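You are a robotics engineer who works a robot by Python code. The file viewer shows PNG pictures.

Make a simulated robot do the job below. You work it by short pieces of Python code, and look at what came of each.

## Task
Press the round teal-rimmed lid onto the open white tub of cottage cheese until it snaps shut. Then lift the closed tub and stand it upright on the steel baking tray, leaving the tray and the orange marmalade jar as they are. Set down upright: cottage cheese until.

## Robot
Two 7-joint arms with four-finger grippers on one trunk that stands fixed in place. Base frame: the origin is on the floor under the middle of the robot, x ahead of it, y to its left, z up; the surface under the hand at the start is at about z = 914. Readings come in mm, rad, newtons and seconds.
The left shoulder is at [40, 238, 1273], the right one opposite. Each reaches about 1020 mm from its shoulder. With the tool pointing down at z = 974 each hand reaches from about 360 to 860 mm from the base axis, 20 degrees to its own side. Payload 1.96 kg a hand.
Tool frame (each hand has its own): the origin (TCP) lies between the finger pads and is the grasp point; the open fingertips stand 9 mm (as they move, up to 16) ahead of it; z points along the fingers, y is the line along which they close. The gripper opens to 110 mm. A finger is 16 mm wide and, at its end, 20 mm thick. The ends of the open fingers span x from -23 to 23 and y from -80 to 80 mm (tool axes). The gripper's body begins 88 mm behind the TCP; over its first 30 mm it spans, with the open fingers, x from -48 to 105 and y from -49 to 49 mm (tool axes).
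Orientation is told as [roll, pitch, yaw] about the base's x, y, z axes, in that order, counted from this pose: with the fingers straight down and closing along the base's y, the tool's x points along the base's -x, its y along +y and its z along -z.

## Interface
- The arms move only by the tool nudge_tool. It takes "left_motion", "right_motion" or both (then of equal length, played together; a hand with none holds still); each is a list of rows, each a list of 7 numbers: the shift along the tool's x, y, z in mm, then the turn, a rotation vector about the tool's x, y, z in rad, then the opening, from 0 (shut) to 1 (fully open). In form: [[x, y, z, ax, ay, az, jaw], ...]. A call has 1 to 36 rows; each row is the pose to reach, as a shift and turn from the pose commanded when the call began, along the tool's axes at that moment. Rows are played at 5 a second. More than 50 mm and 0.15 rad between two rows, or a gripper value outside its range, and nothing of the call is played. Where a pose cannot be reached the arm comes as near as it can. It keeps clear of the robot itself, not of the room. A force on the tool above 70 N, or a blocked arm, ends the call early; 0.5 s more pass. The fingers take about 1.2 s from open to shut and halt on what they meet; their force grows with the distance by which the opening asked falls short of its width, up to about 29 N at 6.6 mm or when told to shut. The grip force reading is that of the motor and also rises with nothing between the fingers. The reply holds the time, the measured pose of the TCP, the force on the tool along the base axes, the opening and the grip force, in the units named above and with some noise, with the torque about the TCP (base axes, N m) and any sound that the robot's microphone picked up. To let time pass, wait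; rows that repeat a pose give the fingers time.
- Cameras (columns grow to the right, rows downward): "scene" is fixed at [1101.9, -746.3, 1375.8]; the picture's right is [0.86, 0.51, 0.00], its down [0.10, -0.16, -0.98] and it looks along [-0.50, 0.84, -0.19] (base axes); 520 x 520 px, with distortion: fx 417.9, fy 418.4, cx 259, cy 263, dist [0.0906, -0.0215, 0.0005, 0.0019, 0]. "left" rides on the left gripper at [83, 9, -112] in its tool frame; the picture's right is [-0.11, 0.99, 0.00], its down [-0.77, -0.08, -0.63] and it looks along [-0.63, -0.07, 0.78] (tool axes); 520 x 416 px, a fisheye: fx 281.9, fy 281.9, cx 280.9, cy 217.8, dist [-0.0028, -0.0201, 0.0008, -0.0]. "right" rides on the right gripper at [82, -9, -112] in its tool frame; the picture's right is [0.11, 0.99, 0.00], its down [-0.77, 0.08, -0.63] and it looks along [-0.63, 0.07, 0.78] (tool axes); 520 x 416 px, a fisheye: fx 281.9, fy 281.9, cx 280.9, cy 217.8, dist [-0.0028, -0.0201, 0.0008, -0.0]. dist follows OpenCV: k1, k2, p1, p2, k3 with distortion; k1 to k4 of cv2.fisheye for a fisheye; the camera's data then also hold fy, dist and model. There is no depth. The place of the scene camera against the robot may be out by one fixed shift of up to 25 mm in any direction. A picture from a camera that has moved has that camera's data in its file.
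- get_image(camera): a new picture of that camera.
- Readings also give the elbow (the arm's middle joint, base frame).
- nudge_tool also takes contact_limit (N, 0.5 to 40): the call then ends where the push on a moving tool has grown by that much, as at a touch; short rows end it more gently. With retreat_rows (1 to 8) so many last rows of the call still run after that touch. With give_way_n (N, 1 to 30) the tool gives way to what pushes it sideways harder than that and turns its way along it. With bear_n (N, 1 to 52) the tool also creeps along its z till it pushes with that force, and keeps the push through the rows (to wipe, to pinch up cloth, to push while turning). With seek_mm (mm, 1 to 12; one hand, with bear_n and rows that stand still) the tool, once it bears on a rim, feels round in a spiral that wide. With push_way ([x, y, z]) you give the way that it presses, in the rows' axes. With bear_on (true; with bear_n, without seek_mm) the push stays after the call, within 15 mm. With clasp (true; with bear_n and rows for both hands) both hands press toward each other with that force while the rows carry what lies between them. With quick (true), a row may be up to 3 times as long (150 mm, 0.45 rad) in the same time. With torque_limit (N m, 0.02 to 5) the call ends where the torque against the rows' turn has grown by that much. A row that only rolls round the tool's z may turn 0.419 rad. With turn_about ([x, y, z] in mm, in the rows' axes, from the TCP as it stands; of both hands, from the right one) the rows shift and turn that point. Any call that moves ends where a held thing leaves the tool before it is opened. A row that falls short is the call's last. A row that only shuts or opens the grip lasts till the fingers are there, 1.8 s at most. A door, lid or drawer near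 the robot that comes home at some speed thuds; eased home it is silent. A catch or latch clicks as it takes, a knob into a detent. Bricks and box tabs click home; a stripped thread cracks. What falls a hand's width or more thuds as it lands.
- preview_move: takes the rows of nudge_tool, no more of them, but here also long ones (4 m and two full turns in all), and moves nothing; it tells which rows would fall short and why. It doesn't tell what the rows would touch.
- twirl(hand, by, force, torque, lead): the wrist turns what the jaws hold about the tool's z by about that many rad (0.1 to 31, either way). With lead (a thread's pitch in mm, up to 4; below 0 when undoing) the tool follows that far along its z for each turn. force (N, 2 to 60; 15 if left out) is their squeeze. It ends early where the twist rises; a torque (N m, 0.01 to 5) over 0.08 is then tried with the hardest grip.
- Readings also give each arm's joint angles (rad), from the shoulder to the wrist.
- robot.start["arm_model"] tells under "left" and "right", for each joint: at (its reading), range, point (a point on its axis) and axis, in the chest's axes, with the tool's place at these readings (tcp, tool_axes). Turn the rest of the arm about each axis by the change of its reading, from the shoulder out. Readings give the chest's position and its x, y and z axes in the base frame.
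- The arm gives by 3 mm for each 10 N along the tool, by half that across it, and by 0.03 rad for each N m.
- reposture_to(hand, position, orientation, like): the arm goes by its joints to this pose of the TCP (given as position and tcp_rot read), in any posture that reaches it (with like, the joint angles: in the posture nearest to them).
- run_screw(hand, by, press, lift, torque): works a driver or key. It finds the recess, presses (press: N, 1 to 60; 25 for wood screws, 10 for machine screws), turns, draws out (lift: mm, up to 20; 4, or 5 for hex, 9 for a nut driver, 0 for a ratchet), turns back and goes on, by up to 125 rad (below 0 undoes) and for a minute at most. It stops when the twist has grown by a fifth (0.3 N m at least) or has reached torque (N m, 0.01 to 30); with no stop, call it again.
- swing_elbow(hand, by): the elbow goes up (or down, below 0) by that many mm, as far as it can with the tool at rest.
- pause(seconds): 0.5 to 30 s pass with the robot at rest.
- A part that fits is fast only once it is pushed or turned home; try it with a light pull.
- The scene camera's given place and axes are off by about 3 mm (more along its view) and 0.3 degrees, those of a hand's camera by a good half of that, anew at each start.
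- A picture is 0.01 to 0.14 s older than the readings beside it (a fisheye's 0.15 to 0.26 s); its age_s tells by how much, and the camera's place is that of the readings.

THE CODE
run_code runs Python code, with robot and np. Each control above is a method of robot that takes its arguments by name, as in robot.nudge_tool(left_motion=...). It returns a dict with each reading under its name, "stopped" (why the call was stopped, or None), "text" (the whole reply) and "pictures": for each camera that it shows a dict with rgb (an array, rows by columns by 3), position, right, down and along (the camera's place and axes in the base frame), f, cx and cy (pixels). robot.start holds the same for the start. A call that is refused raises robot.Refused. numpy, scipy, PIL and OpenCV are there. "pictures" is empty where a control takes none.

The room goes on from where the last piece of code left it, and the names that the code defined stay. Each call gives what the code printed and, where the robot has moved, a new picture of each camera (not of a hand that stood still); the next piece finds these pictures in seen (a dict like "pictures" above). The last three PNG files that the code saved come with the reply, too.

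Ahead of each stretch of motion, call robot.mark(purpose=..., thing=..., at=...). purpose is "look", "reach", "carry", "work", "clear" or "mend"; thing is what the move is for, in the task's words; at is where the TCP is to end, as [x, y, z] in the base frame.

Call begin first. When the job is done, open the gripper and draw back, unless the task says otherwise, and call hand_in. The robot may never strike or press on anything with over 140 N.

Request:
begin()

```text
The code runs in /workdir/runs/start0.
time_s: 0.0
left_position: [304.8, 200.9, 1370.6]
left_tcp_rot: [-0.003, 0.001, 0.11]
left_ft_force: [-0.5, 0.9, -0.1]
left_moment: [0.01, 0.01, -0.01]
left_finger_gap: 110.0
left_finger_force: 0.2
left_joint angles: [2.037, 0.716, -1.019, 2.208, -1.744, 2.557, -2.286]
left_elbow: [346.8, 505.3, 1447.5]
right_position: [351.6, -101.4, 1340.4]
right_tcp_rot: [0.002, 0.002, 0.107]
right_ft_force: [0.1, -0.4, -0.5]
right_moment: [-0.02, 0.0, 0.0]
right_finger_gap: 109.9
right_finger_force: 0.1
right_joint angles: [2.014, 0.503, -1.173, 2.119, -1.752, 2.325, -2.313]
right_elbow: [398.7, -423.1, 1457.6]
chest position: [0.3, 0.6, 1272.9]
chest axes: [[1.0, 0.0, 0.0], [0.0, 1.0, 0.0], [0.0, 0.0, 1.0]]
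at 0 s; pictures: scene, right, left
```

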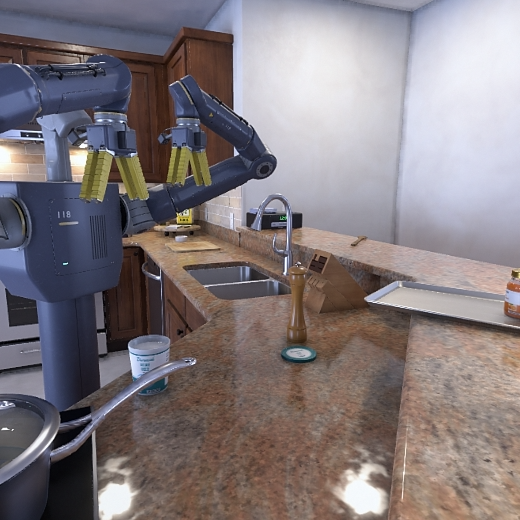

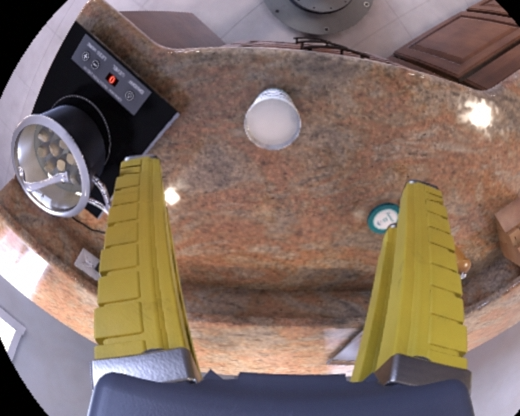

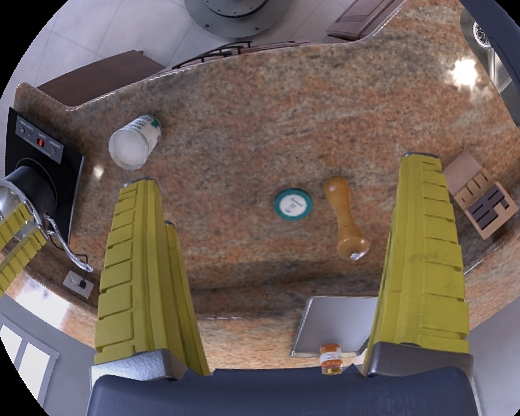

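```python
import cv2, json
from PIL import Image
s=robot.start
for k,v in s.items():
    if k not in('pictures','text'): print(k,v)
for c,p in s['pictures'].items():
    print(c,{k:v for k,v in p.items() if k!='rgb'})
    Image.fromarray(p['rgb']).resize((p['rgb'].shape[1]*2,p['rgb'].shape[0]*2),Image.LANCZOS).save(f's_{c}.png')
```

```text
stopped None
time_s 0.0
left_position [304.8, 200.9, 1370.6]
left_tcp_rot [-0.003, 0.001, 0.11]
left_ft_force [-0.5, 0.9, -0.1]
left_moment [0.01, 0.01, -0.01]
left_finger_gap 110.0
left_finger_force 0.2
left_joint angles [2.037, 0.716, -1.019, 2.208, -1.744, 2.557, -2.286]
left_elbow [346.8, 505.3, 1447.5]
right_position [351.6, -101.4, 1340.4]
right_tcp_rot [0.002, 0.002, 0.107]
right_ft_force [0.1, -0.4, -0.5]
right_moment [-0.02, 0.0, 0.0]
right_finger_gap 109.9
right_finger_force 0.1
right_joint angles [2.014, 0.503, -1.173, 2.119, -1.752, 2.325, -2.313]
right_elbow [398.7, -423.1, 1457.6]
chest position [0.3, 0.6, 1272.9]
chest axes [[1.0, 0.0, 0.0], [0.0, 1.0, 0.0], [0.0, 0.0, 1.0]]
arm_model {'left': {'at': [2.0361, 0.71593, -1.01927, 2.20784, -1.74306, 2.55743, -2.28568], 'range': [[-1.15192, 2.96706], [-0.40143, 2.56563], [-2.56563, 2.56563], [0.03491, 2.51327], [-2.86234, 2.86234], [-2.86234, 2.86234], [-3.00197, 3.00197]], 'point': [[40.0, 161.1, 0.0], [40.0, 238.3, 0.0], [129.5, 325.4, 44.9], [347.1, 507.5, 173.6], [349.6, 412.6, 238.1], [305.6, 200.8, 326.1], [305.5, 200.7, 271.1]], 'axis': [[0.0, -1.0, 0.0], [-0.4487, 0.0, 0.8937], [-0.6743, -0.6563, -0.3385], [0.6895, -0.3953, -0.6069], [0.1884, 0.907, -0.3767], [0.5886, 0.6363, 0.4987], [0.0011, 0.0013, 1.0]], 'slides': [False, False, False, False, False, False, False], 'tcp': [305.3, 200.5, 98.3], 'tool_axes': [[-0.994, -0.1092, 0.0013], [-0.1092, 0.994, -0.0012], [-0.0011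, -0.0013, -1.0]]}, 'right': {'at': [2.01446, 0.50231, -1.17286, 2.1197, -1.75249, 2.32495, -2.31274], 'range': [[-1.15192, 2.96706], [-0.40143, 2.56563], [-2.56563, 2.56563], [0.03491, 2.51327], [-2.86234, 2.86234], [-2.86234, 2.86234], [-3.00197, 3.00197]], 'point': [[40.0, -161.1, 0.0], [40.0, -238.3, 0.0], [145.1, -302.2, 49.9], [398.1, -424.6, 184.3], [401.1, -320.9, 233.4], [351.4, -101.2, 295.2], [351.3, -101.2, 240.2]], 'axis': [[0.0, -1.0, 0.0], [0.4292, 0.0, -0.9032], [0.7916, -0.4815, 0.3762], [-0.5642, -0.3396, 0.7526], [-0.2128, 0.9405, 0.2648], [-0.6977, 0.5143, -0.4987], [-0.001, 0.0015, -1.0]], 'slides': [False, False, False, False, False, False, False], 'tcp': [351.1, -100.9, 67.4], 'tool_axes': [[-0.9943, -0.1069, 0.0008], [-0.1069, 0.9943, 0.0016], [-0.001, 0.0015, -1.0]]}}
scene {'position': array([1101.9, -746.3, 1375.8]), 'right': array([0.8607, 0.5091, 0.    ]), 'down': array([ 0.0967, -0.1635, -0.9818]), 'along': array([-0.4998,  0.845 , -0.19  ]), 'f': 417.9, 'cx': 259.0, 'cy': 263.0, 'fy': 418.4, 'dist': array([ 0.0906, -0.0215,  0.0005,  0.0019,  0.    ]), 'model': 'radial', 'age_s': 0.025}
right {'position': array([ 270.6, -118.7, 1453. ]), 'right': array([-0.2124,  0.9772,  0.002 ]), 'down': array([0.7587, 0.1636, 0.6305]), 'along': array([ 0.6158,  0.1354, -0.7761]), 'f': 281.9, 'cx': 280.9, 'cy': 217.8, 'fy': 281.9, 'dist': array([-0.0028, -0.0201,  0.0008, -0.    ]), 'model': 'fisheye', 'age_s': 0.164}
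left {'position': array([ 221.1,  198.7, 1483.2]), 'right': array([-4.3e-03,  1.0e+00, -5.0e-04]), 'down': array([0.7773, 0.0036, 0.6291]), 'along': array([ 0.6291,  0.0023, -0.7774]), 'f': 281.9, 'cx': 280.9, 'cy': 217.8, 'fy': 281.9, 'dist': array([-0.0028, -0.0201,  0.0008, -0.    ]), 'model': 'fisheye', 'age_s': 0.231}
at 0 s; pictures: s_scene.png, s_right.png, s_left.png
```

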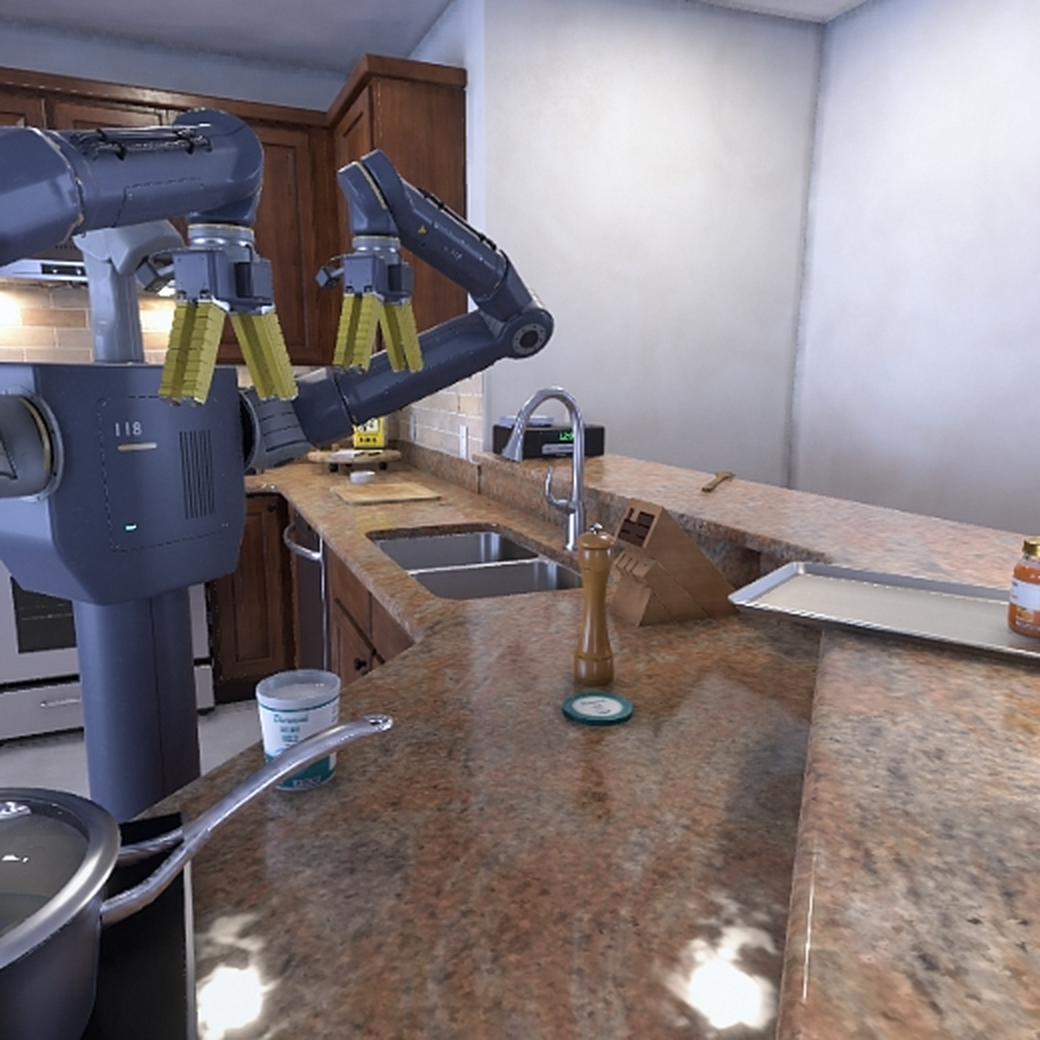

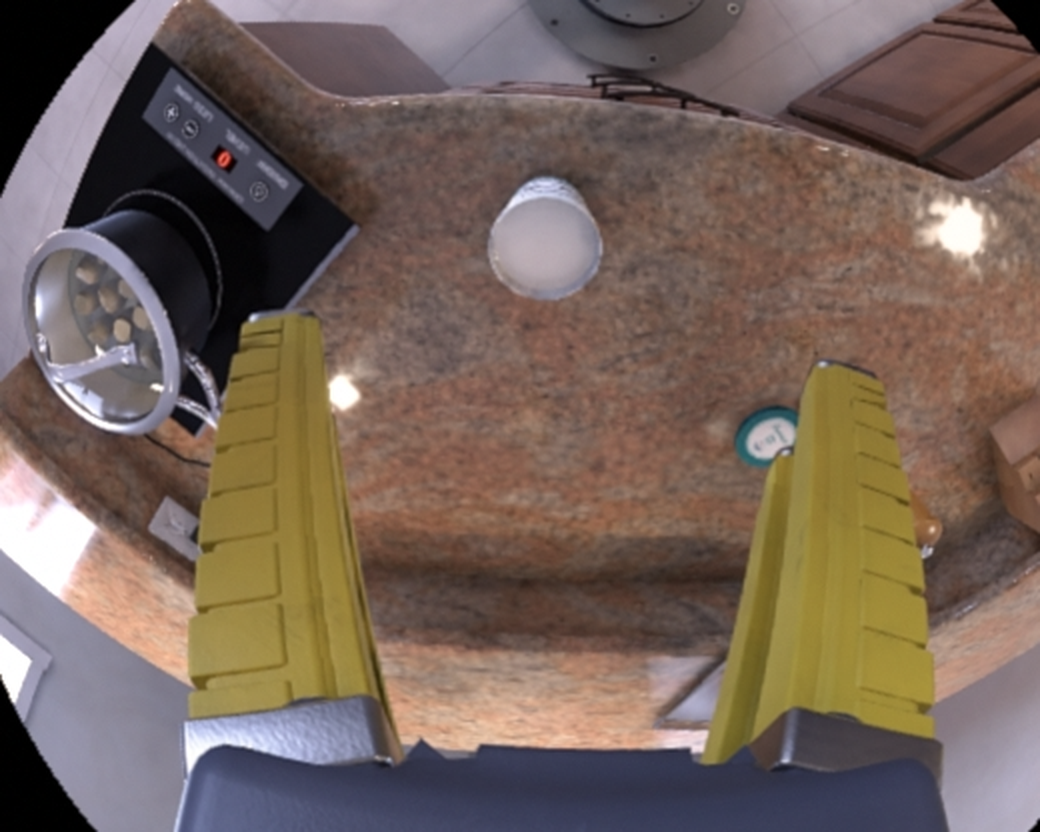

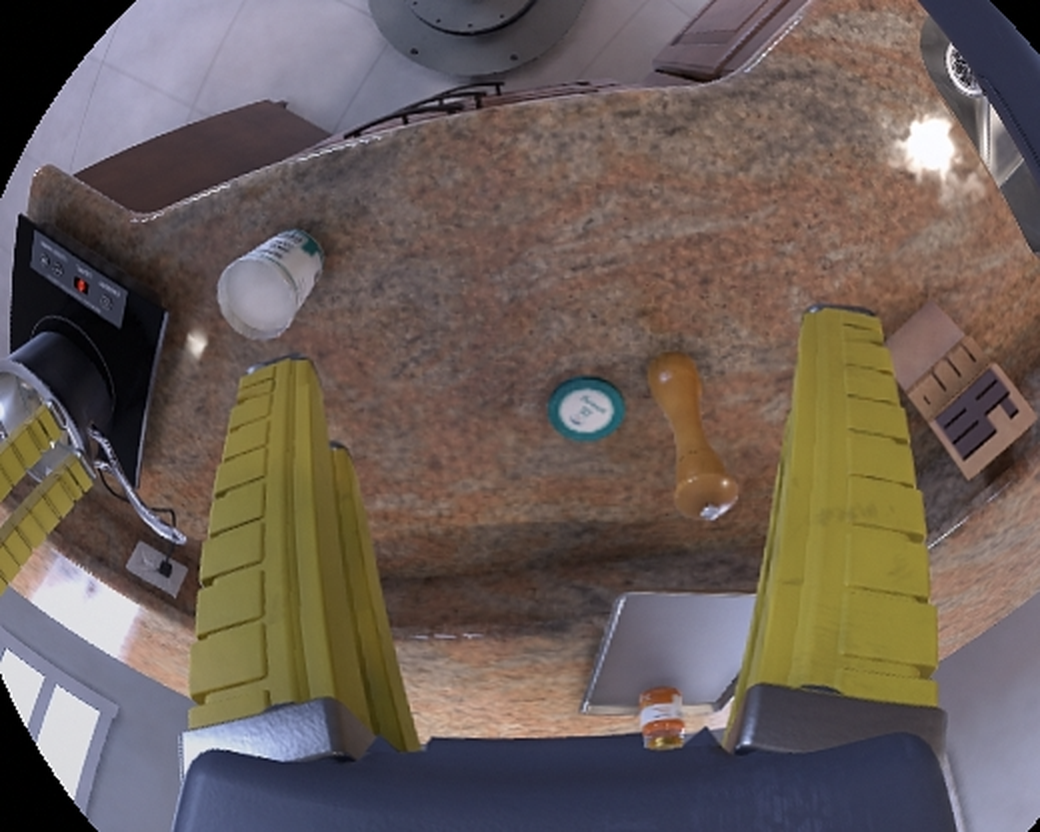

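```python
from scipy.spatial.transform import Rotation as Rot
from scipy.optimize import least_squares
def Kof(p): return np.array([[p['f'],0,p['cx']],[0,p['fy'],p['cy']],[0,0,1.]])
def Rc(p): return np.array([p['right'],p['down'],p['along']],float)
def ray(p,u,v):
    pt=np.array([[[u,v]]],float)
    if p['model']=='fisheye':
        xd,yd=(u-p['cx'])/p['f'],(v-p['cy'])/p['fy']
        td=np.hypot(xd,yd); k=p['dist']; t=td
        for _ in range(30):
            f=t*(1+k[0]*t**2+k[1]*t**4+k[2]*t**6+k[3]*t**8)-td
            t-=f/(1+3*k[0]*t**2+5*k[1]*t**4+7*k[2]*t**6+9*k[3]*t**8)
        d=np.array([np.sin(t)*xd/max(td,1e-9),np.sin(t)*yd/max(td,1e-9),np.cos(t)])
    else:
        q=cv2.undistortPoints(pt,Kof(p),np.array(p['dist']))[0,0]; d=np.array([q[0],q[1],1.])
    d=Rc(p).T@d
    return d/np.linalg.norm(d)
def proj(p,P):
    P=np.atleast_2d(np.array(P,float)); C=(P-p['position'])@Rc(p).T
    if p['model']=='fisheye':
        r=np.hypot(C[:,0],C[:,1]); t=np.arctan2(r,C[:,2]); k=p['dist']
        td=t*(1+k[0]*t**2+k[1]*t**4+k[2]*t**6+k[3]*t**8)
        return np.c_[p['cx']+p['f']*td*C[:,0]/r,p['cy']+p['fy']*td*C[:,1]/r]
    return cv2.projectPoints(C,np.zeros(3),np.zeros(3),Kof(p),np.array(p['dist']))[0][:,0]
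def onz(p,u,v,z):
    d=ray(p,u,v); return p['position']+d*(z-p['position'][2])/d[2]
def tri(*obs):
    A=np.zeros((3,3));b=np.zeros(3)
    for p,u,v in obs:
        d=ray(p,u,v);M=np.eye(3)-np.outer(d,d);A+=M;b+=M@p['position']
    X=np.linalg.solve(A,b)
    return X,[round(float(np.linalg.norm(np.cross(X-p['position'],ray(p,u,v)))),1) for p,u,v in obs]
def crop(p,box,sc,name=None,pts=None,grid=True):
    x0,y0,x1,y1=box
    im=cv2.resize(np.ascontiguousarray(p['rgb'][y0:y1,x0:x1]),None,fx=sc,fy=sc,interpolation=cv2.INTER_CUBIC)
    if grid:
        for x in range((x0//10+1)*10,x1,10):
            X=int((x-x0+.5)*sc);cv2.line(im,(X,0),(X,6),(255,255,0),1)
            if sc>=5 or x%20==0: cv2.putText(im,str(x),(X-12,18),0,.38,(255,255,0),1)
        for y in range((y0//10+1)*10,y1,10):
            Y=int((y-y0+.5)*sc);cv2.line(im,(0,Y),(6,Y),(255,255,0),1);cv2.putText(im,str(y),(8,Y+4),0,.38,(255,255,0),1)
    if pts is not None:
        for u,v in pts:
            cv2.circle(im,(int(round((u-x0+.5)*sc-.5)),int(round((v-y0+.5)*sc-.5))),1,(255,0,0),-1)
    if name: Image.fromarray(im).save(name)
    return im
np.set_printoptions(precision=2,suppress=True)
P0=robot.start['pictures'];S0,L0,R0=P0['scene'],P0['left'],P0['right']
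a=np.hstack([crop(S0,(115,325,195,405),7),crop(L0,(95,100,175,180),7),crop(R0,(232,80,312,160),7)]);Image.fromarray(a).save('a.png')
a=np.hstack([crop(S0,(270,325,330,385),9),crop(L0,(265,175,325,235),9),crop(R0,(355,190,415,250),9)]);Image.fromarray(a).save('b.png')
a=np.vstack([crop(S0,(350,255,520,345),6),crop(L0,(260,285,430,385),6)]);Image.fromarray(a).save('c.png')
```

```text
at 0 s; pictures: a.png, b.png, c.png
```

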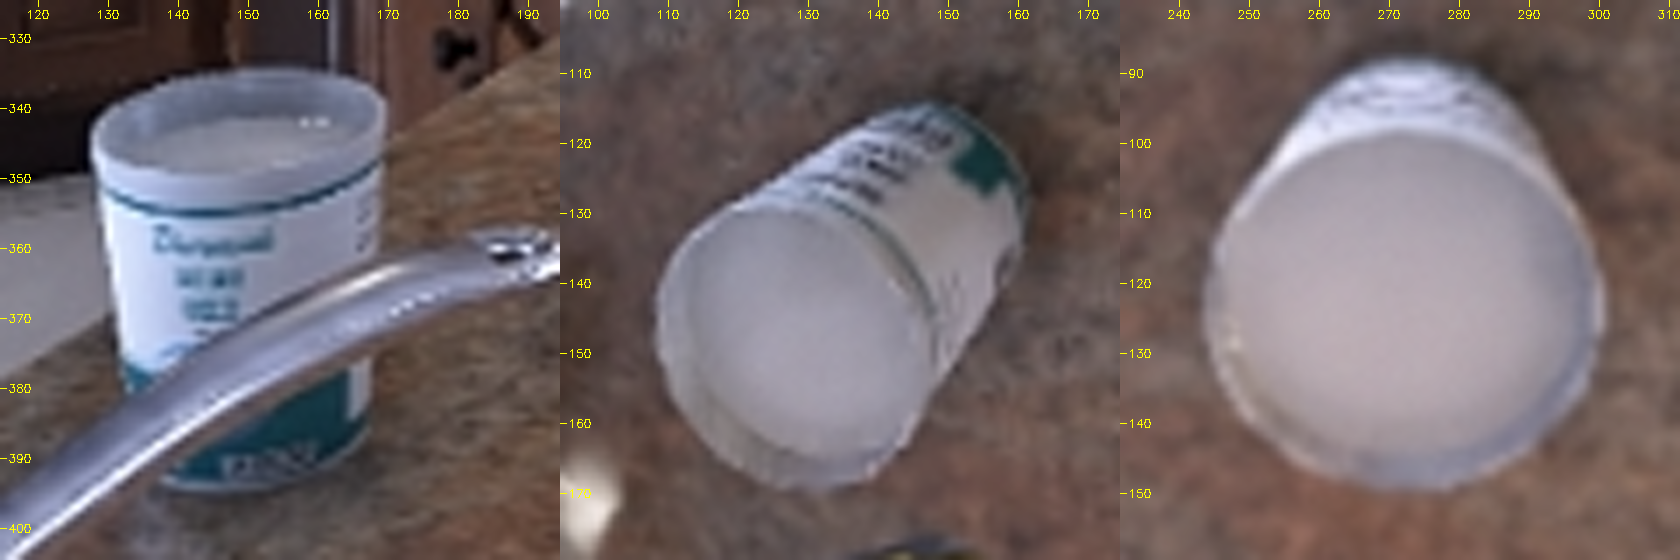

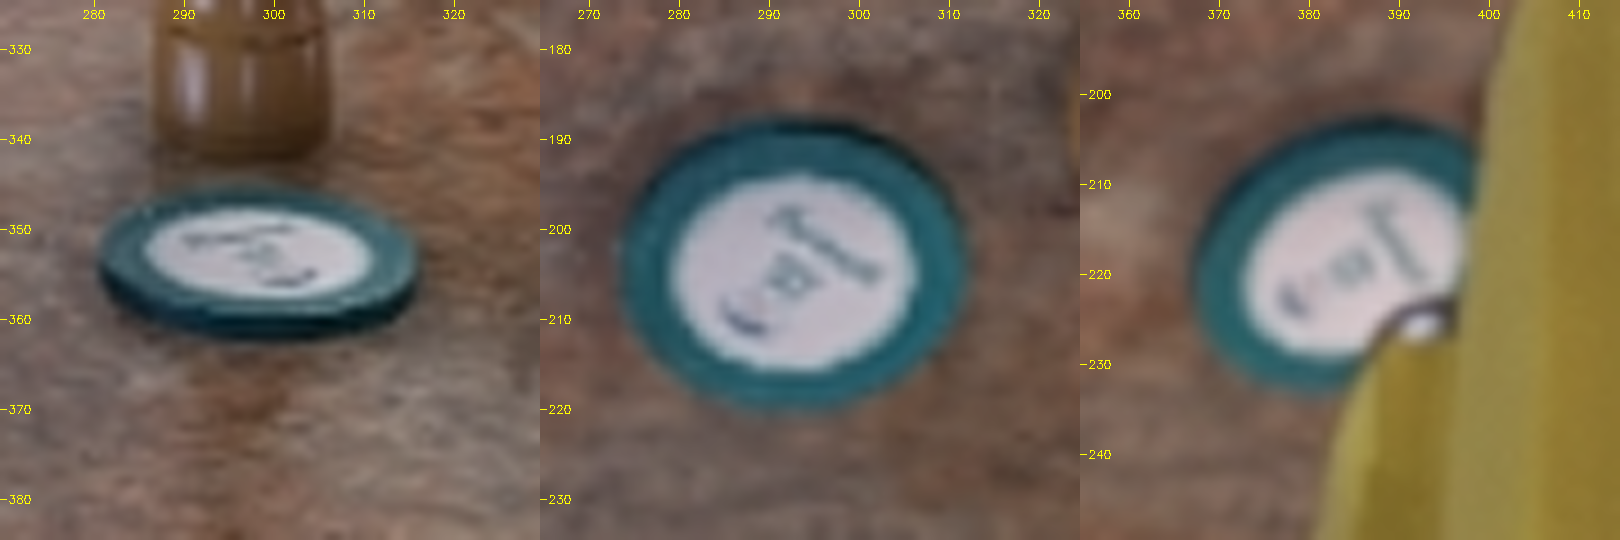

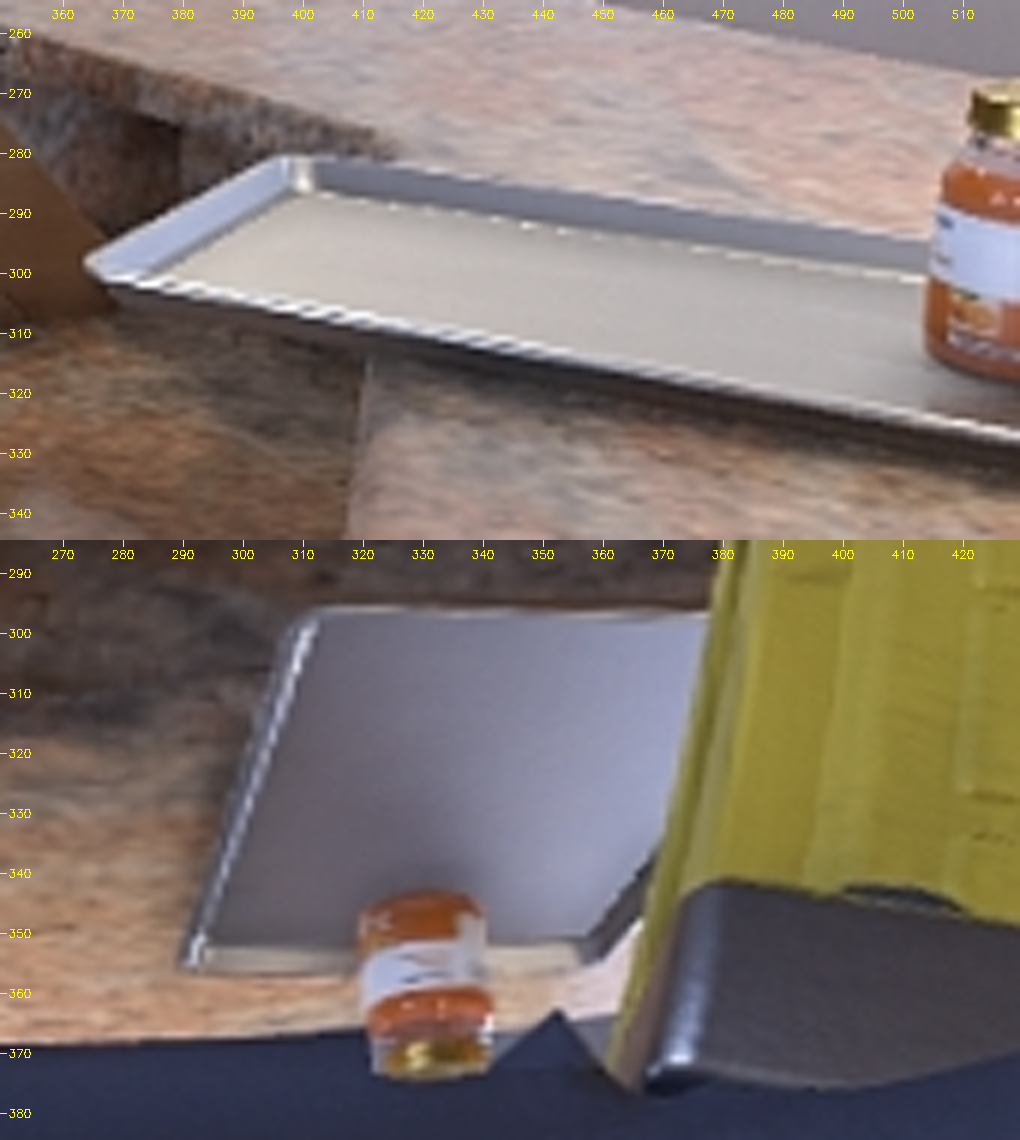

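```python
print('lid L/R',tri((L0,292.7,204.9),(R0,385.5,218.8)))
print('lid S/L',tri((S0,298.3,352.6),(L0,292.7,204.9)))
print('lid all',tri((S0,298.3,352.6),(L0,292.7,204.9),(R0,385.5,218.8)))
print('tub top L/R',tri((L0,128,149),(R0,272.2,123.7)))
print('tub top all',tri((S0,148.7,342.2),(L0,128,149),(R0,272.2,123.7)))
print('mill top',tri((S0,298.5,264),(L0,355,256)))
print('mill base',onz(L0,336,188,914),onz(S0,296.5,338,914))
print('tray corner',tri((S0,364,298.5),(L0,310,297)))
print('jar cap',tri((S0,520,270),(L0,331,372)))
a=crop(R0,(300,300,400,380),8,'a.png')
a=crop(L0,(170,270,330,380),6,'b.png')
```

```text
lid L/R (array([629.85, 229.04, 931.23]), [2.1, 2.1])
lid S/L (array([642.67, 232.31, 916.89]), [4.6, 4.6])
lid all (array([641.44, 234.78, 917.77]), [4.0, 6.1, 3.6])
tub top L/R (array([ 422.73,  -98.64, 1025.6 ]), [2.1, 2.1])
tub top all (array([ 425.87,  -99.09, 1019.93]), [2.9, 4.1, 1.4])
mill top (array([ 591.91,  337.16, 1139.8 ]), [3.1, 3.1])
mill base [587.94 333.87 914.  ] [588.98 342.63 914.  ]
tray corner (array([ 804.11,  274.93, 1081.52]), [4.1, 4.1])
jar cap (array([1121.7 ,  366.1 , 1172.62]), [4.3, 4.3])
at 0 s; pictures: a.png, b.png
```

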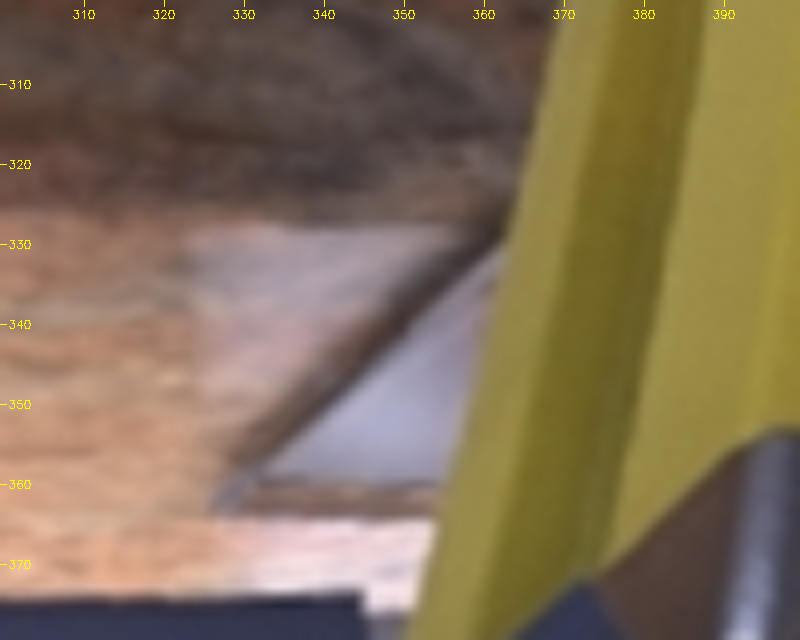

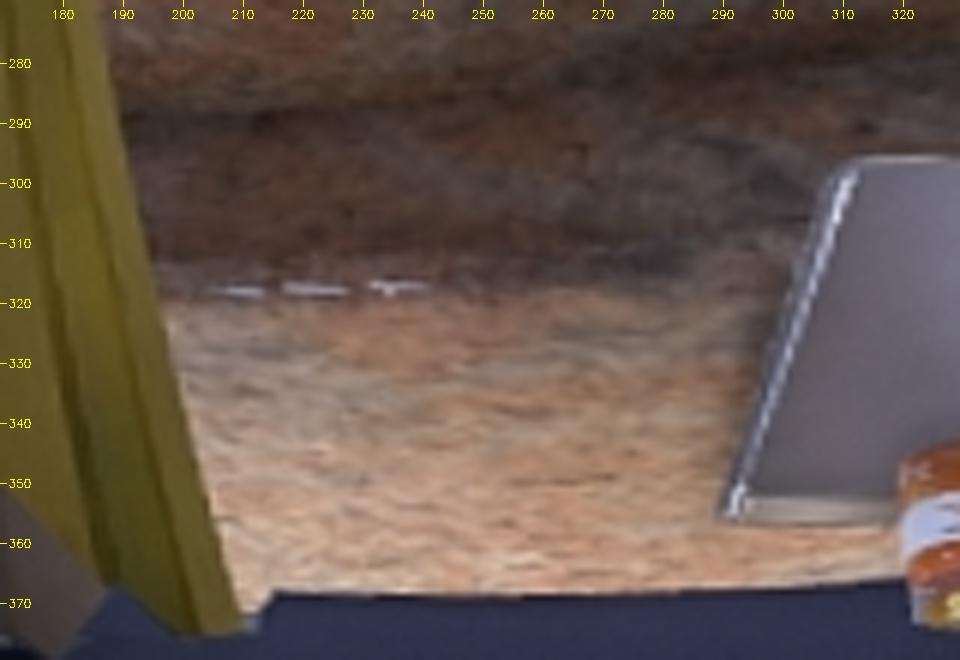

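```python
print('far corner',tri((L0,289.5,355.5),(R0,326,363)))
for z in (1066,1084):
    print('z',z)
    for n,(p,u,v) in dict(c1=(L0,310,296.5),c2=(L0,289.5,355.5),c3=(L0,359,355),e=(L0,377,297),s1=(S0,364,298.5),s4=(S0,397,280.5),edgeL1=(L0,210,318),edgeL2=(L0,236,317),edgeS1=(S0,411,315),edgeS2=(S0,398,440),edgeR=(R0,340,327),edgeR2=(R0,220,322),jarb=(L0,330,343),jarS=(S0,520,318),edgeS3=(S0,414,279),edgeS4=(S0,352,260)).items():
        print(n,onz(p,u,v,z))
def circ(c,r,n=60):
    t=np.linspace(0,2*np.pi,n,endpoint=False);return np.c_[c[0]+r*np.cos(t),c[1]+r*np.sin(t),np.full(n,c[2])]
def fitc(p,pts,z):
    Q=np.array([onz(p,u,v,z)[:2] for u,v in pts])
    f=least_squares(lambda a:np.linalg.norm(Q-a[:2],axis=1)-a[2],[*Q.mean(0),40]);return f.x,np.std(f.fun).round(2)
for z in (1015,1020,1025):
    print(z,'R',fitc(R0,[(243.4,124),(300.8,123),(273,149.6),(272,98.3),(252,142),(293,141),(294,108)],z),
    'L',fitc(L0,[(108.3,146),(131,169.5),(113,161),(141,165),(112,134),(147,150)],z),
    'S',fitc(S0,[(127.6,344.5),(169.8,340),(152,334.5),(145,349.5),(138,336.6),(160,347)],z))
for z in (918,922,926):
    print(z,'L',fitc(L0,[(273,204),(312.3,203.5),(292,220.3),(293,189.3)],z),'S',fitc(S0,[(280.5,352),(316.3,353.5),(297,345.4),(299,359.6)],z))
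print('tub base',fitc(S0,[(137,394),(145,395),(155,394),(163,390.5),(167.5,386)],914),fitc(L0,[(141,115.5),(148,114),(155,117.5),(160,123),(161.5,129)],914))
```

```text
far corner (array([1150.74,  232.02, 1091.07]), [1.9, 1.9])
z 1066
c1 [ 817.4   275.49 1066.  ]
c2 [1205.07  234.07 1066.  ]
c3 [1234.23  502.36 1066.  ]
e [ 832.39  460.4  1066.  ]
s1 [ 787.12  342.33 1066.  ]
s4 [ 813.28  603.3  1066.  ]
edgeL1 [ 939.05   -7.12 1066.  ]
edgeL2 [ 925.19   72.75 1066.  ]
edgeS1 [ 922.7   259.64 1066.  ]
edgeS2 [1007.66 -255.65 1066.  ]
edgeR [ 935.59  199.75 1066.  ]
edgeR2 [ 977.51 -137.31 1066.  ]
jarb [1103.63  368.62 1066.  ]
jarS [1133.28  367.67 1066.  ]
edgeS3 [ 854.42  652.74 1066.  ]
edgeS4 [ 576.98  877.14 1066.  ]
z 1084
c1 [ 791.68  272.18 1084.  ]
c2 [1162.61  232.54 1084.  ]
c3 [1190.52  489.25 1084.  ]
e [ 806.02  449.11 1084.  ]
s1 [ 805.41  279.08 1084.  ]
s4 [ 830.05  524.89 1084.  ]
edgeL1 [ 908.07    1.76 1084.  ]
edgeL2 [ 894.81   78.19 1084.  ]
edgeS1 [ 933.11  201.2  1084.  ]
edgeS2 [1013.14 -284.16 1084.  ]
edgeR [ 904.66  184.94 1084.  ]
edgeR2 [ 944.63 -136.45 1084.  ]
jarb [1065.56  361.28 1084.  ]
jarS [1131.46  302.94 1084.  ]
edgeS3 [ 868.8   571.45 1084.  ]
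edgeS4 [ 607.48  782.81 1084.  ]
1015 R (array([430.59, -97.99,  45.97]), np.float64(0.58)) L (array([ 426.41, -109.08,   46.22]), np.float64(1.19)) S (array([417.95, -86.91,  46.19]), np.float64(0.41))
1020 R (array([428.77, -98.23,  45.45]), np.float64(0.58)) L (array([ 424.21, -105.79,   45.72]), np.float64(1.18)) S (array([427.43, -96.05,  45.55]), np.float64(0.4))
1025 R (array([426.94, -98.46,  44.92]), np.float64(0.57)) L (array([ 422.02, -102.5 ,   45.23]), np.float64(1.16)) S (array([ 436.91, -105.19,   44.91]), np.float64(0.4))
918 L (array([638.6 , 229.57,  48.61]), np.float64(0.57)) S (array([643.33, 240.04,  48.45]), np.float64(0.19))
922 L (array([635.64, 229.35,  48.27]), np.float64(0.56)) S (array([647.34, 231.42,  48.02]), np.float64(0.18))
926 L (array([632.69, 229.14,  47.92]), np.float64(0.56)) S (array([651.35, 222.8 ,  47.6 ]), np.float64(0.18))
tub base (array([ 429.58, -100.01,   39.02]), np.float64(0.42)) (array([ 422.34, -104.01,   35.65]), np.float64(0.47))
at 0 s; pictures: none, as the robot has not moved
```

```python
crop(S0,(60,45,240,215),6,'a.png')
def Rtool(rpy): return Rot.from_euler('xyz',rpy).as_matrix()@np.diag([-1.,1,-1])
def pose(r,h): return np.array(r[h+'_position'],float),Rtool(r[h+'_tcp_rot'])
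print(Rtool(robot.start['left_tcp_rot']).T)
import inspect
print([m for m in dir(robot) if not m.startswith('_')])
```

```text
[[-0.99 -0.11  0.  ]
 [-0.11  0.99 -0.  ]
 [-0.   -0.   -1.  ]]
['Refused', 'start']
at 0 s; pictures: a.png
```

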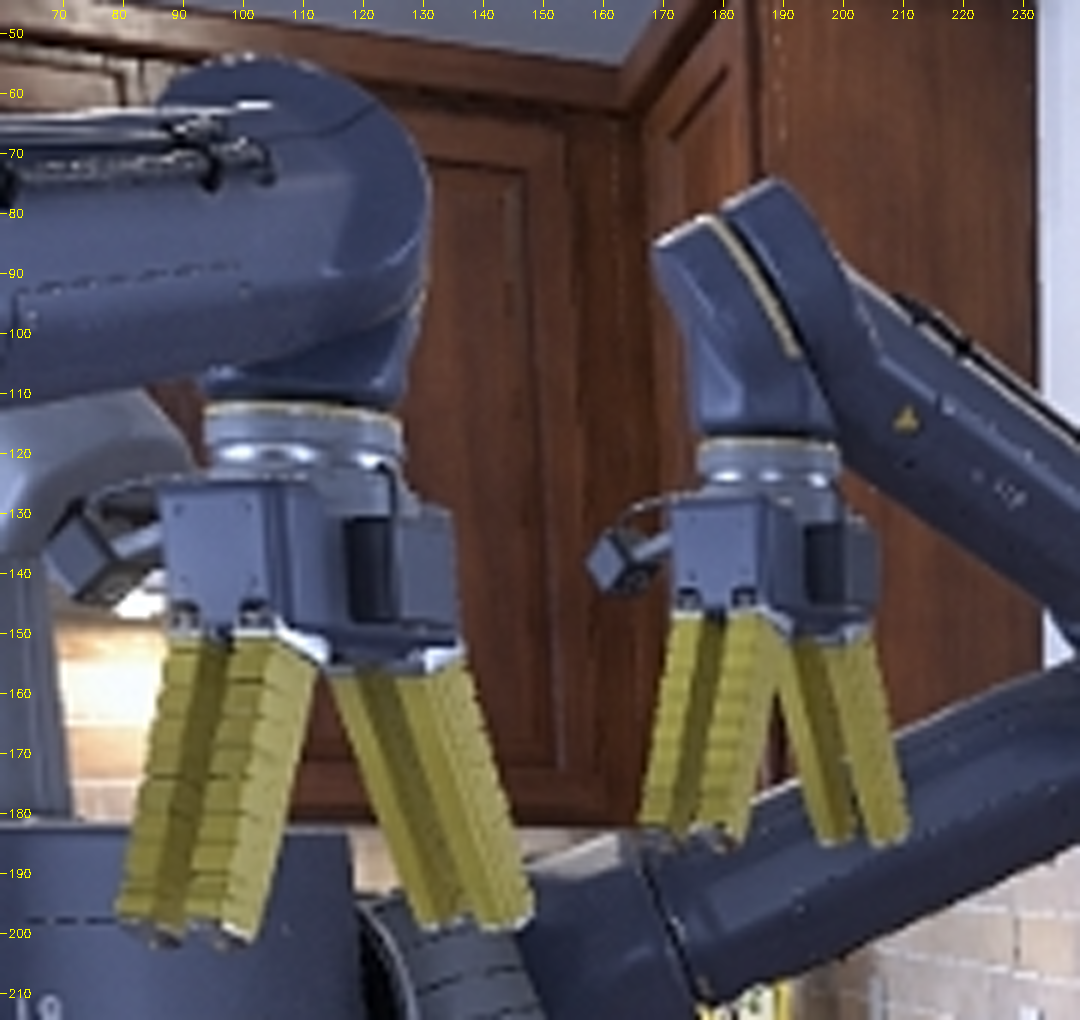

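```python
def rectify(p,o,ex,ey,xr,yr,sc,grid=20):
    xs=np.arange(xr[0],xr[1],1/sc);ys=np.arange(yr[0],yr[1],1/sc)
    X,Y=np.meshgrid(xs,ys);P=np.array(o)+X[...,None]*np.array(ex)+Y[...,None]*np.array(ey)
    uv=proj(p,P.reshape(-1,3)).reshape(*X.shape,2).astype(np.float32)
    im=cv2.remap(np.ascontiguousarray(p['rgb']),uv[...,0],uv[...,1],cv2.INTER_CUBIC)
    if grid:
        ov=im.copy()
        for x in range(int(np.ceil(xr[0]/grid))*grid,int(xr[1]),grid):
            c=int((x-xr[0])*sc);cv2.line(ov,(c,0),(c,im.shape[0]),(0,255,255),1)
        for y in range(int(np.ceil(yr[0]/grid))*grid,int(yr[1]),grid):
            c=int((y-yr[0])*sc);cv2.line(ov,(0,c),(im.shape[1],c),(0,255,255),1)
        im=cv2.addWeighted(im,.72,ov,.28,0)
        for x in range(int(np.ceil(xr[0]/grid))*grid,int(xr[1]),grid): cv2.putText(im,str(x),(int((x-xr[0])*sc)+2,12),0,.38,(255,255,255),1)
        for y in range(int(np.ceil(yr[0]/grid))*grid,int(yr[1]),grid): cv2.putText(im,str(y),(2,int((y-yr[0])*sc)-2),0,.38,(255,255,255),1)
    return im
pl,Rl=pose(robot.start,'left')
im=rectify(L0,pl+23*Rl[:,0],Rl[:,1],Rl[:,2],(-100,100),(-100,30),5,10)
im2=rectify(L0,pl-23*Rl[:,0],Rl[:,1],Rl[:,2],(-100,100),(-60,30),5,10)
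Image.fromarray(np.vstack([im,im2])).save('a.png')
a=rectify(L0,[0,0,1070],[0,-1,0],[-1,0,0],(-650,0),(-1300,-700),1.2,50)
b=rectify(S0,[0,0,1070],[0,-1,0],[-1,0,0],(-650,0),(-1300,-700),1.2,50)
Image.fromarray(np.hstack([a,b])).save('b.png')
a=rectify(L0,[0,0,914],[0,-1,0],[-1,0,0],(-900,700),(-1100,-100),.8,100)
Image.fromarray(a).save('c.png')
```

```text
at 0 s; pictures: a.png, b.png, c.png
```

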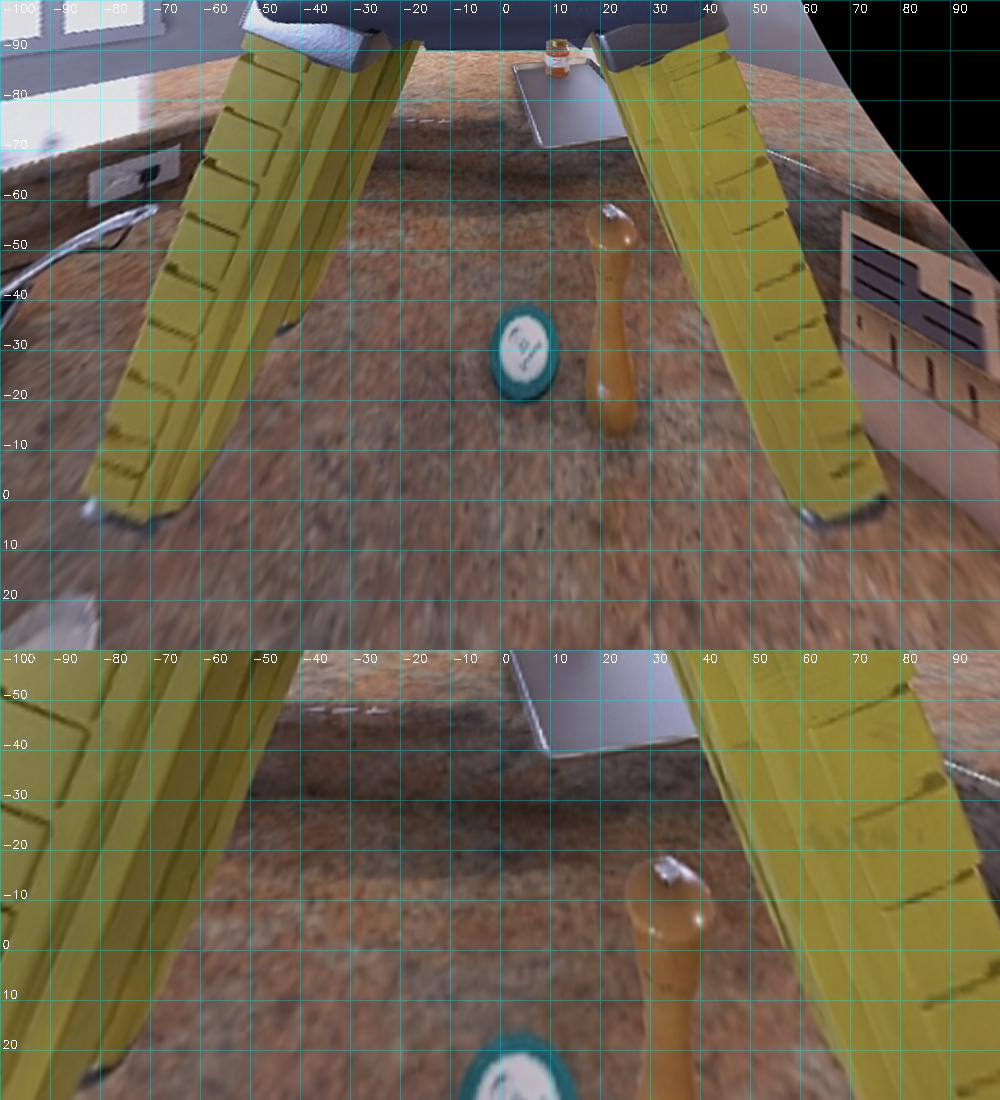

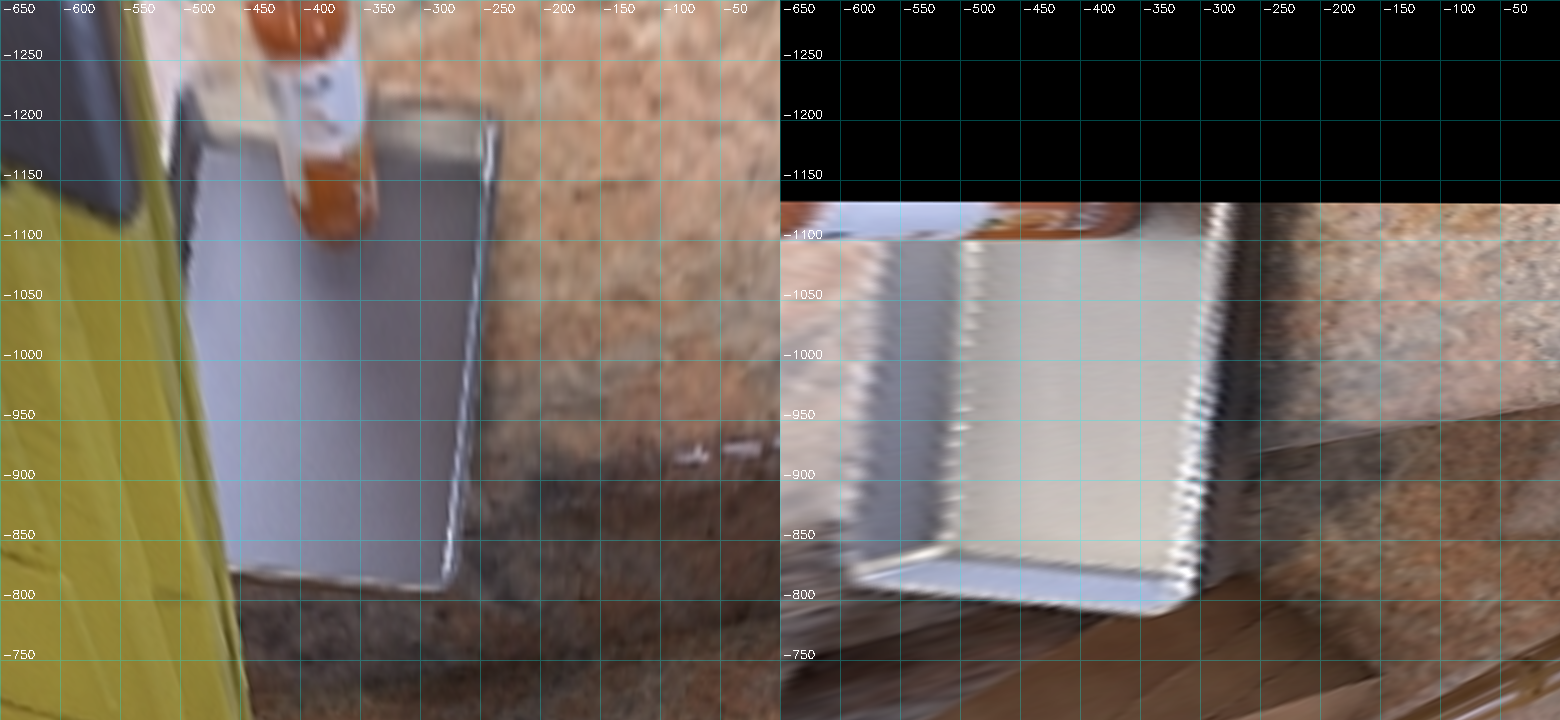

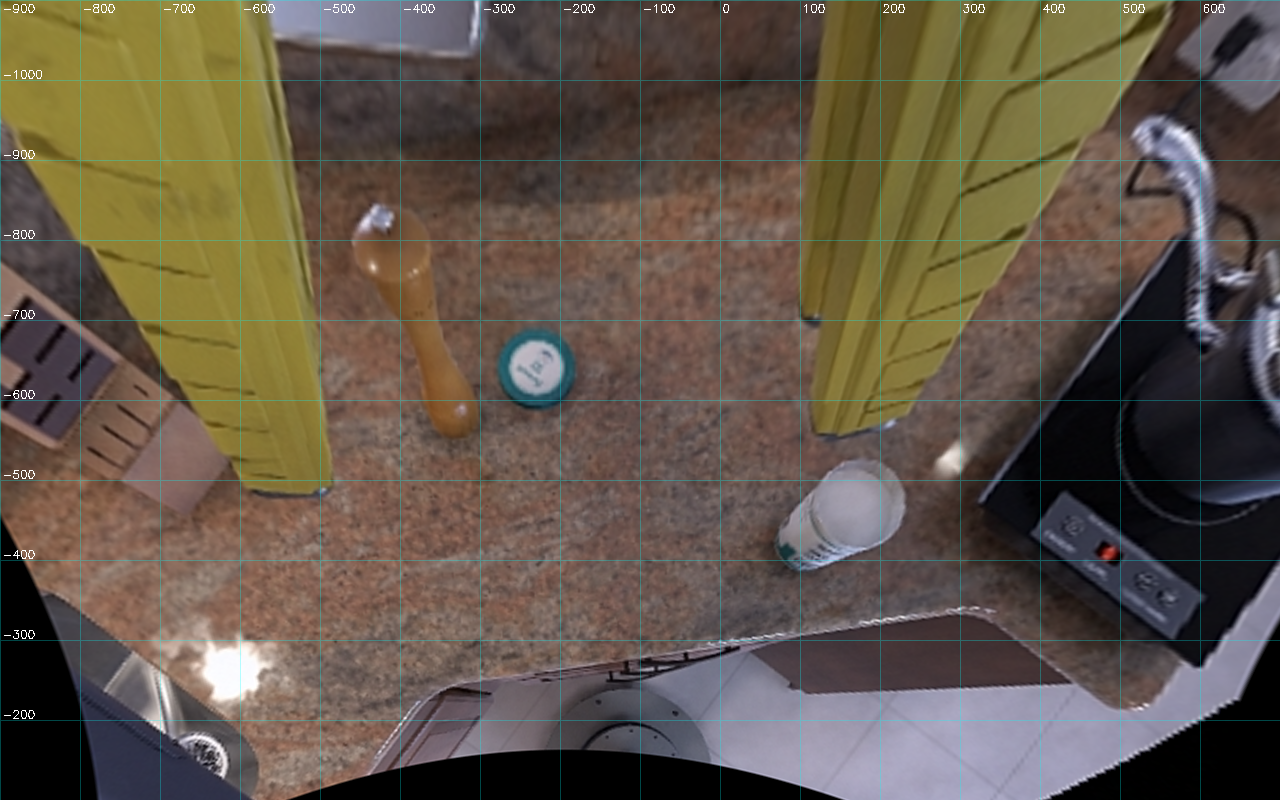

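```python
AM=robot.start['arm_model'];CH=np.array(robot.start['chest position'])
def fk(h,q):
    m=AM[h];R=np.eye(3);t=np.zeros(3);pts=[];ax=[]
    for i in range(7):
        p=np.array(m['point'][i]);a=np.array(m['axis'][i]);pts.append(R@p+t+CH);ax.append(R@a)
        Ri=Rot.from_rotvec(a/np.linalg.norm(a)*(q[i]-m['at'][i])).as_matrix()
        t=t+R@(p-Ri@p);R=R@Ri
    return R@np.array(m['tcp'])+t+CH,R@np.array(m['tool_axes']).T,np.array(pts),np.array(ax)
def ori(head,tilt=0):
    # heading (deg) toward which the fingers lean, camera on the upper side; tilt from straight down
    return Rot.from_euler('z',head,degrees=True).as_matrix()@Rot.from_euler('y',-tilt,degrees=True).as_matrix()@np.diag([1.,-1,-1])
def down(yaw): return Rtool([0,0,np.radians(yaw)])
def ikstep(h,q,p,R,n=8):
    q=np.array(q,float)
    for _ in range(n):
        P,Q,pts,ax=fk(h,q)
        e=np.r_[(p-P)/300,Rot.from_matrix(R@Q.T).as_rotvec()]
        J=np.vstack([np.cross(ax,P-pts).T/300,ax.T])
        q+=J.T@np.linalg.solve(J@J.T+1e-4*np.eye(6),e)
    return q
def simpath(h,q,way,n=25):
    out=[]
    for p,R in way:
        P,Q,_,_=fk(h,q);rv=Rot.from_matrix(R@Q.T).as_rotvec()
        for s in np.linspace(0,1,n+1)[1:]:
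            q=ikstep(h,q,P+(np.array(p)-P)*s,Rot.from_rotvec(rv*s).as_matrix()@Q,4)
        out.append(q.copy());print(h,np.array(p),'q',q,'elbow',fk(h,q)[2][3])
    return out
def row(p0,R0_,p,R,j): return [*map(float,R0_.T@(np.array(p)-p0)),*map(float,Rot.from_matrix(R0_.T@R).as_rotvec()),float(j)]
pr,Rr=pose(robot.start,'right')
for yaw in (0,40,70):
    simpath('right',AM['right']['at'],[([635,229,926],down(yaw)),([426,-100,1030],down(0))])
simpath('left',AM['left']['at'],[([635,229,926],down(100)),([426,-100,1030],down(100)),([426,-100,985],ori(-70,75)),([960,370,1140],ori(10,75))])
r=robot.preview_move(left_motion=[row(pl,Rl,[635,229,1050],down(100),1),row(pl,Rl,[635,229,926],down(100),1)]);print(r)
r=robot.preview_move(right_motion=[row(pr,Rr,[635,229,1050],down(70),1),row(pr,Rr,[635,229,926],down(70),1)]);print(r)
```

```text
right [635 229 926] q [ 1.4  -0.37 -1.64  0.66 -2.19  1.73 -2.63] elbow [ 435.19  -48.06 1202.11]
right [ 426 -100 1030] q [ 1.53  0.56 -1.57  2.25 -2.23  1.92 -2.08] elbow [ 432.32 -444.96 1256.43]
right [635 229 926] q [ 1.43 -0.37 -1.72  0.66 -2.09  1.69 -3.31] elbow [ 436.1   -47.18 1210.03]
right [ 426 -100 1030] q [ 1.51  0.56 -1.55  2.25 -2.25  1.94 -2.09] elbow [ 432.09 -444.9  1251.04]
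right [635 229 926] q [ 1.44 -0.37 -1.76  0.66 -2.03  1.66 -3.82] elbow [ 436.48  -46.31 1215.22]
right [ 426 -100 1030] q [ 1.5   0.56 -1.53  2.25 -2.26  1.96 -2.1 ] elbow [ 431.88 -444.79 1246.72]
left [635 229 926] q [ 1.17  0.62 -1.23  1.57 -2.58  2.04 -1.2 ] elbow [ 391.26  472.42 1134.29]
left [ 426 -100 1030] q [ 1.27  0.04 -1.3   1.91 -2.72  2.45 -0.55] elbow [ 467.03  225.83 1151.88]
left [ 426 -100  985] q [ 0.22  0.23 -0.65  2.25 -2.66  1.16 -0.63] elbow [159.05 321.12 853.31]
left [ 960  370 1140] q [ 1.    0.14  0.01  1.06 -3.42  0.89 -0.12] elbow [ 427.03  301.42 1064.46]
{'stopped': None, 'text': 'every row is in reach', 'every row is in reach': '', 'pictures': {}}
{'stopped': None, 'text': 'right hand would fall short: row 1, 2 (row 1: joint 7 at its end (1 is at the shoulder); short by 192.0 mm and 0.419 rad; another posture of the arm reaches the last pose)', 'right hand would fall short': 'row 1, 2 (row 1: joint 7 at its end (1 is at the shoulder); short by 192.0 mm and 0.419 rad; another posture of the arm reaches the last pose)', 'pictures': {}}
at 0 s; pictures: scene
```

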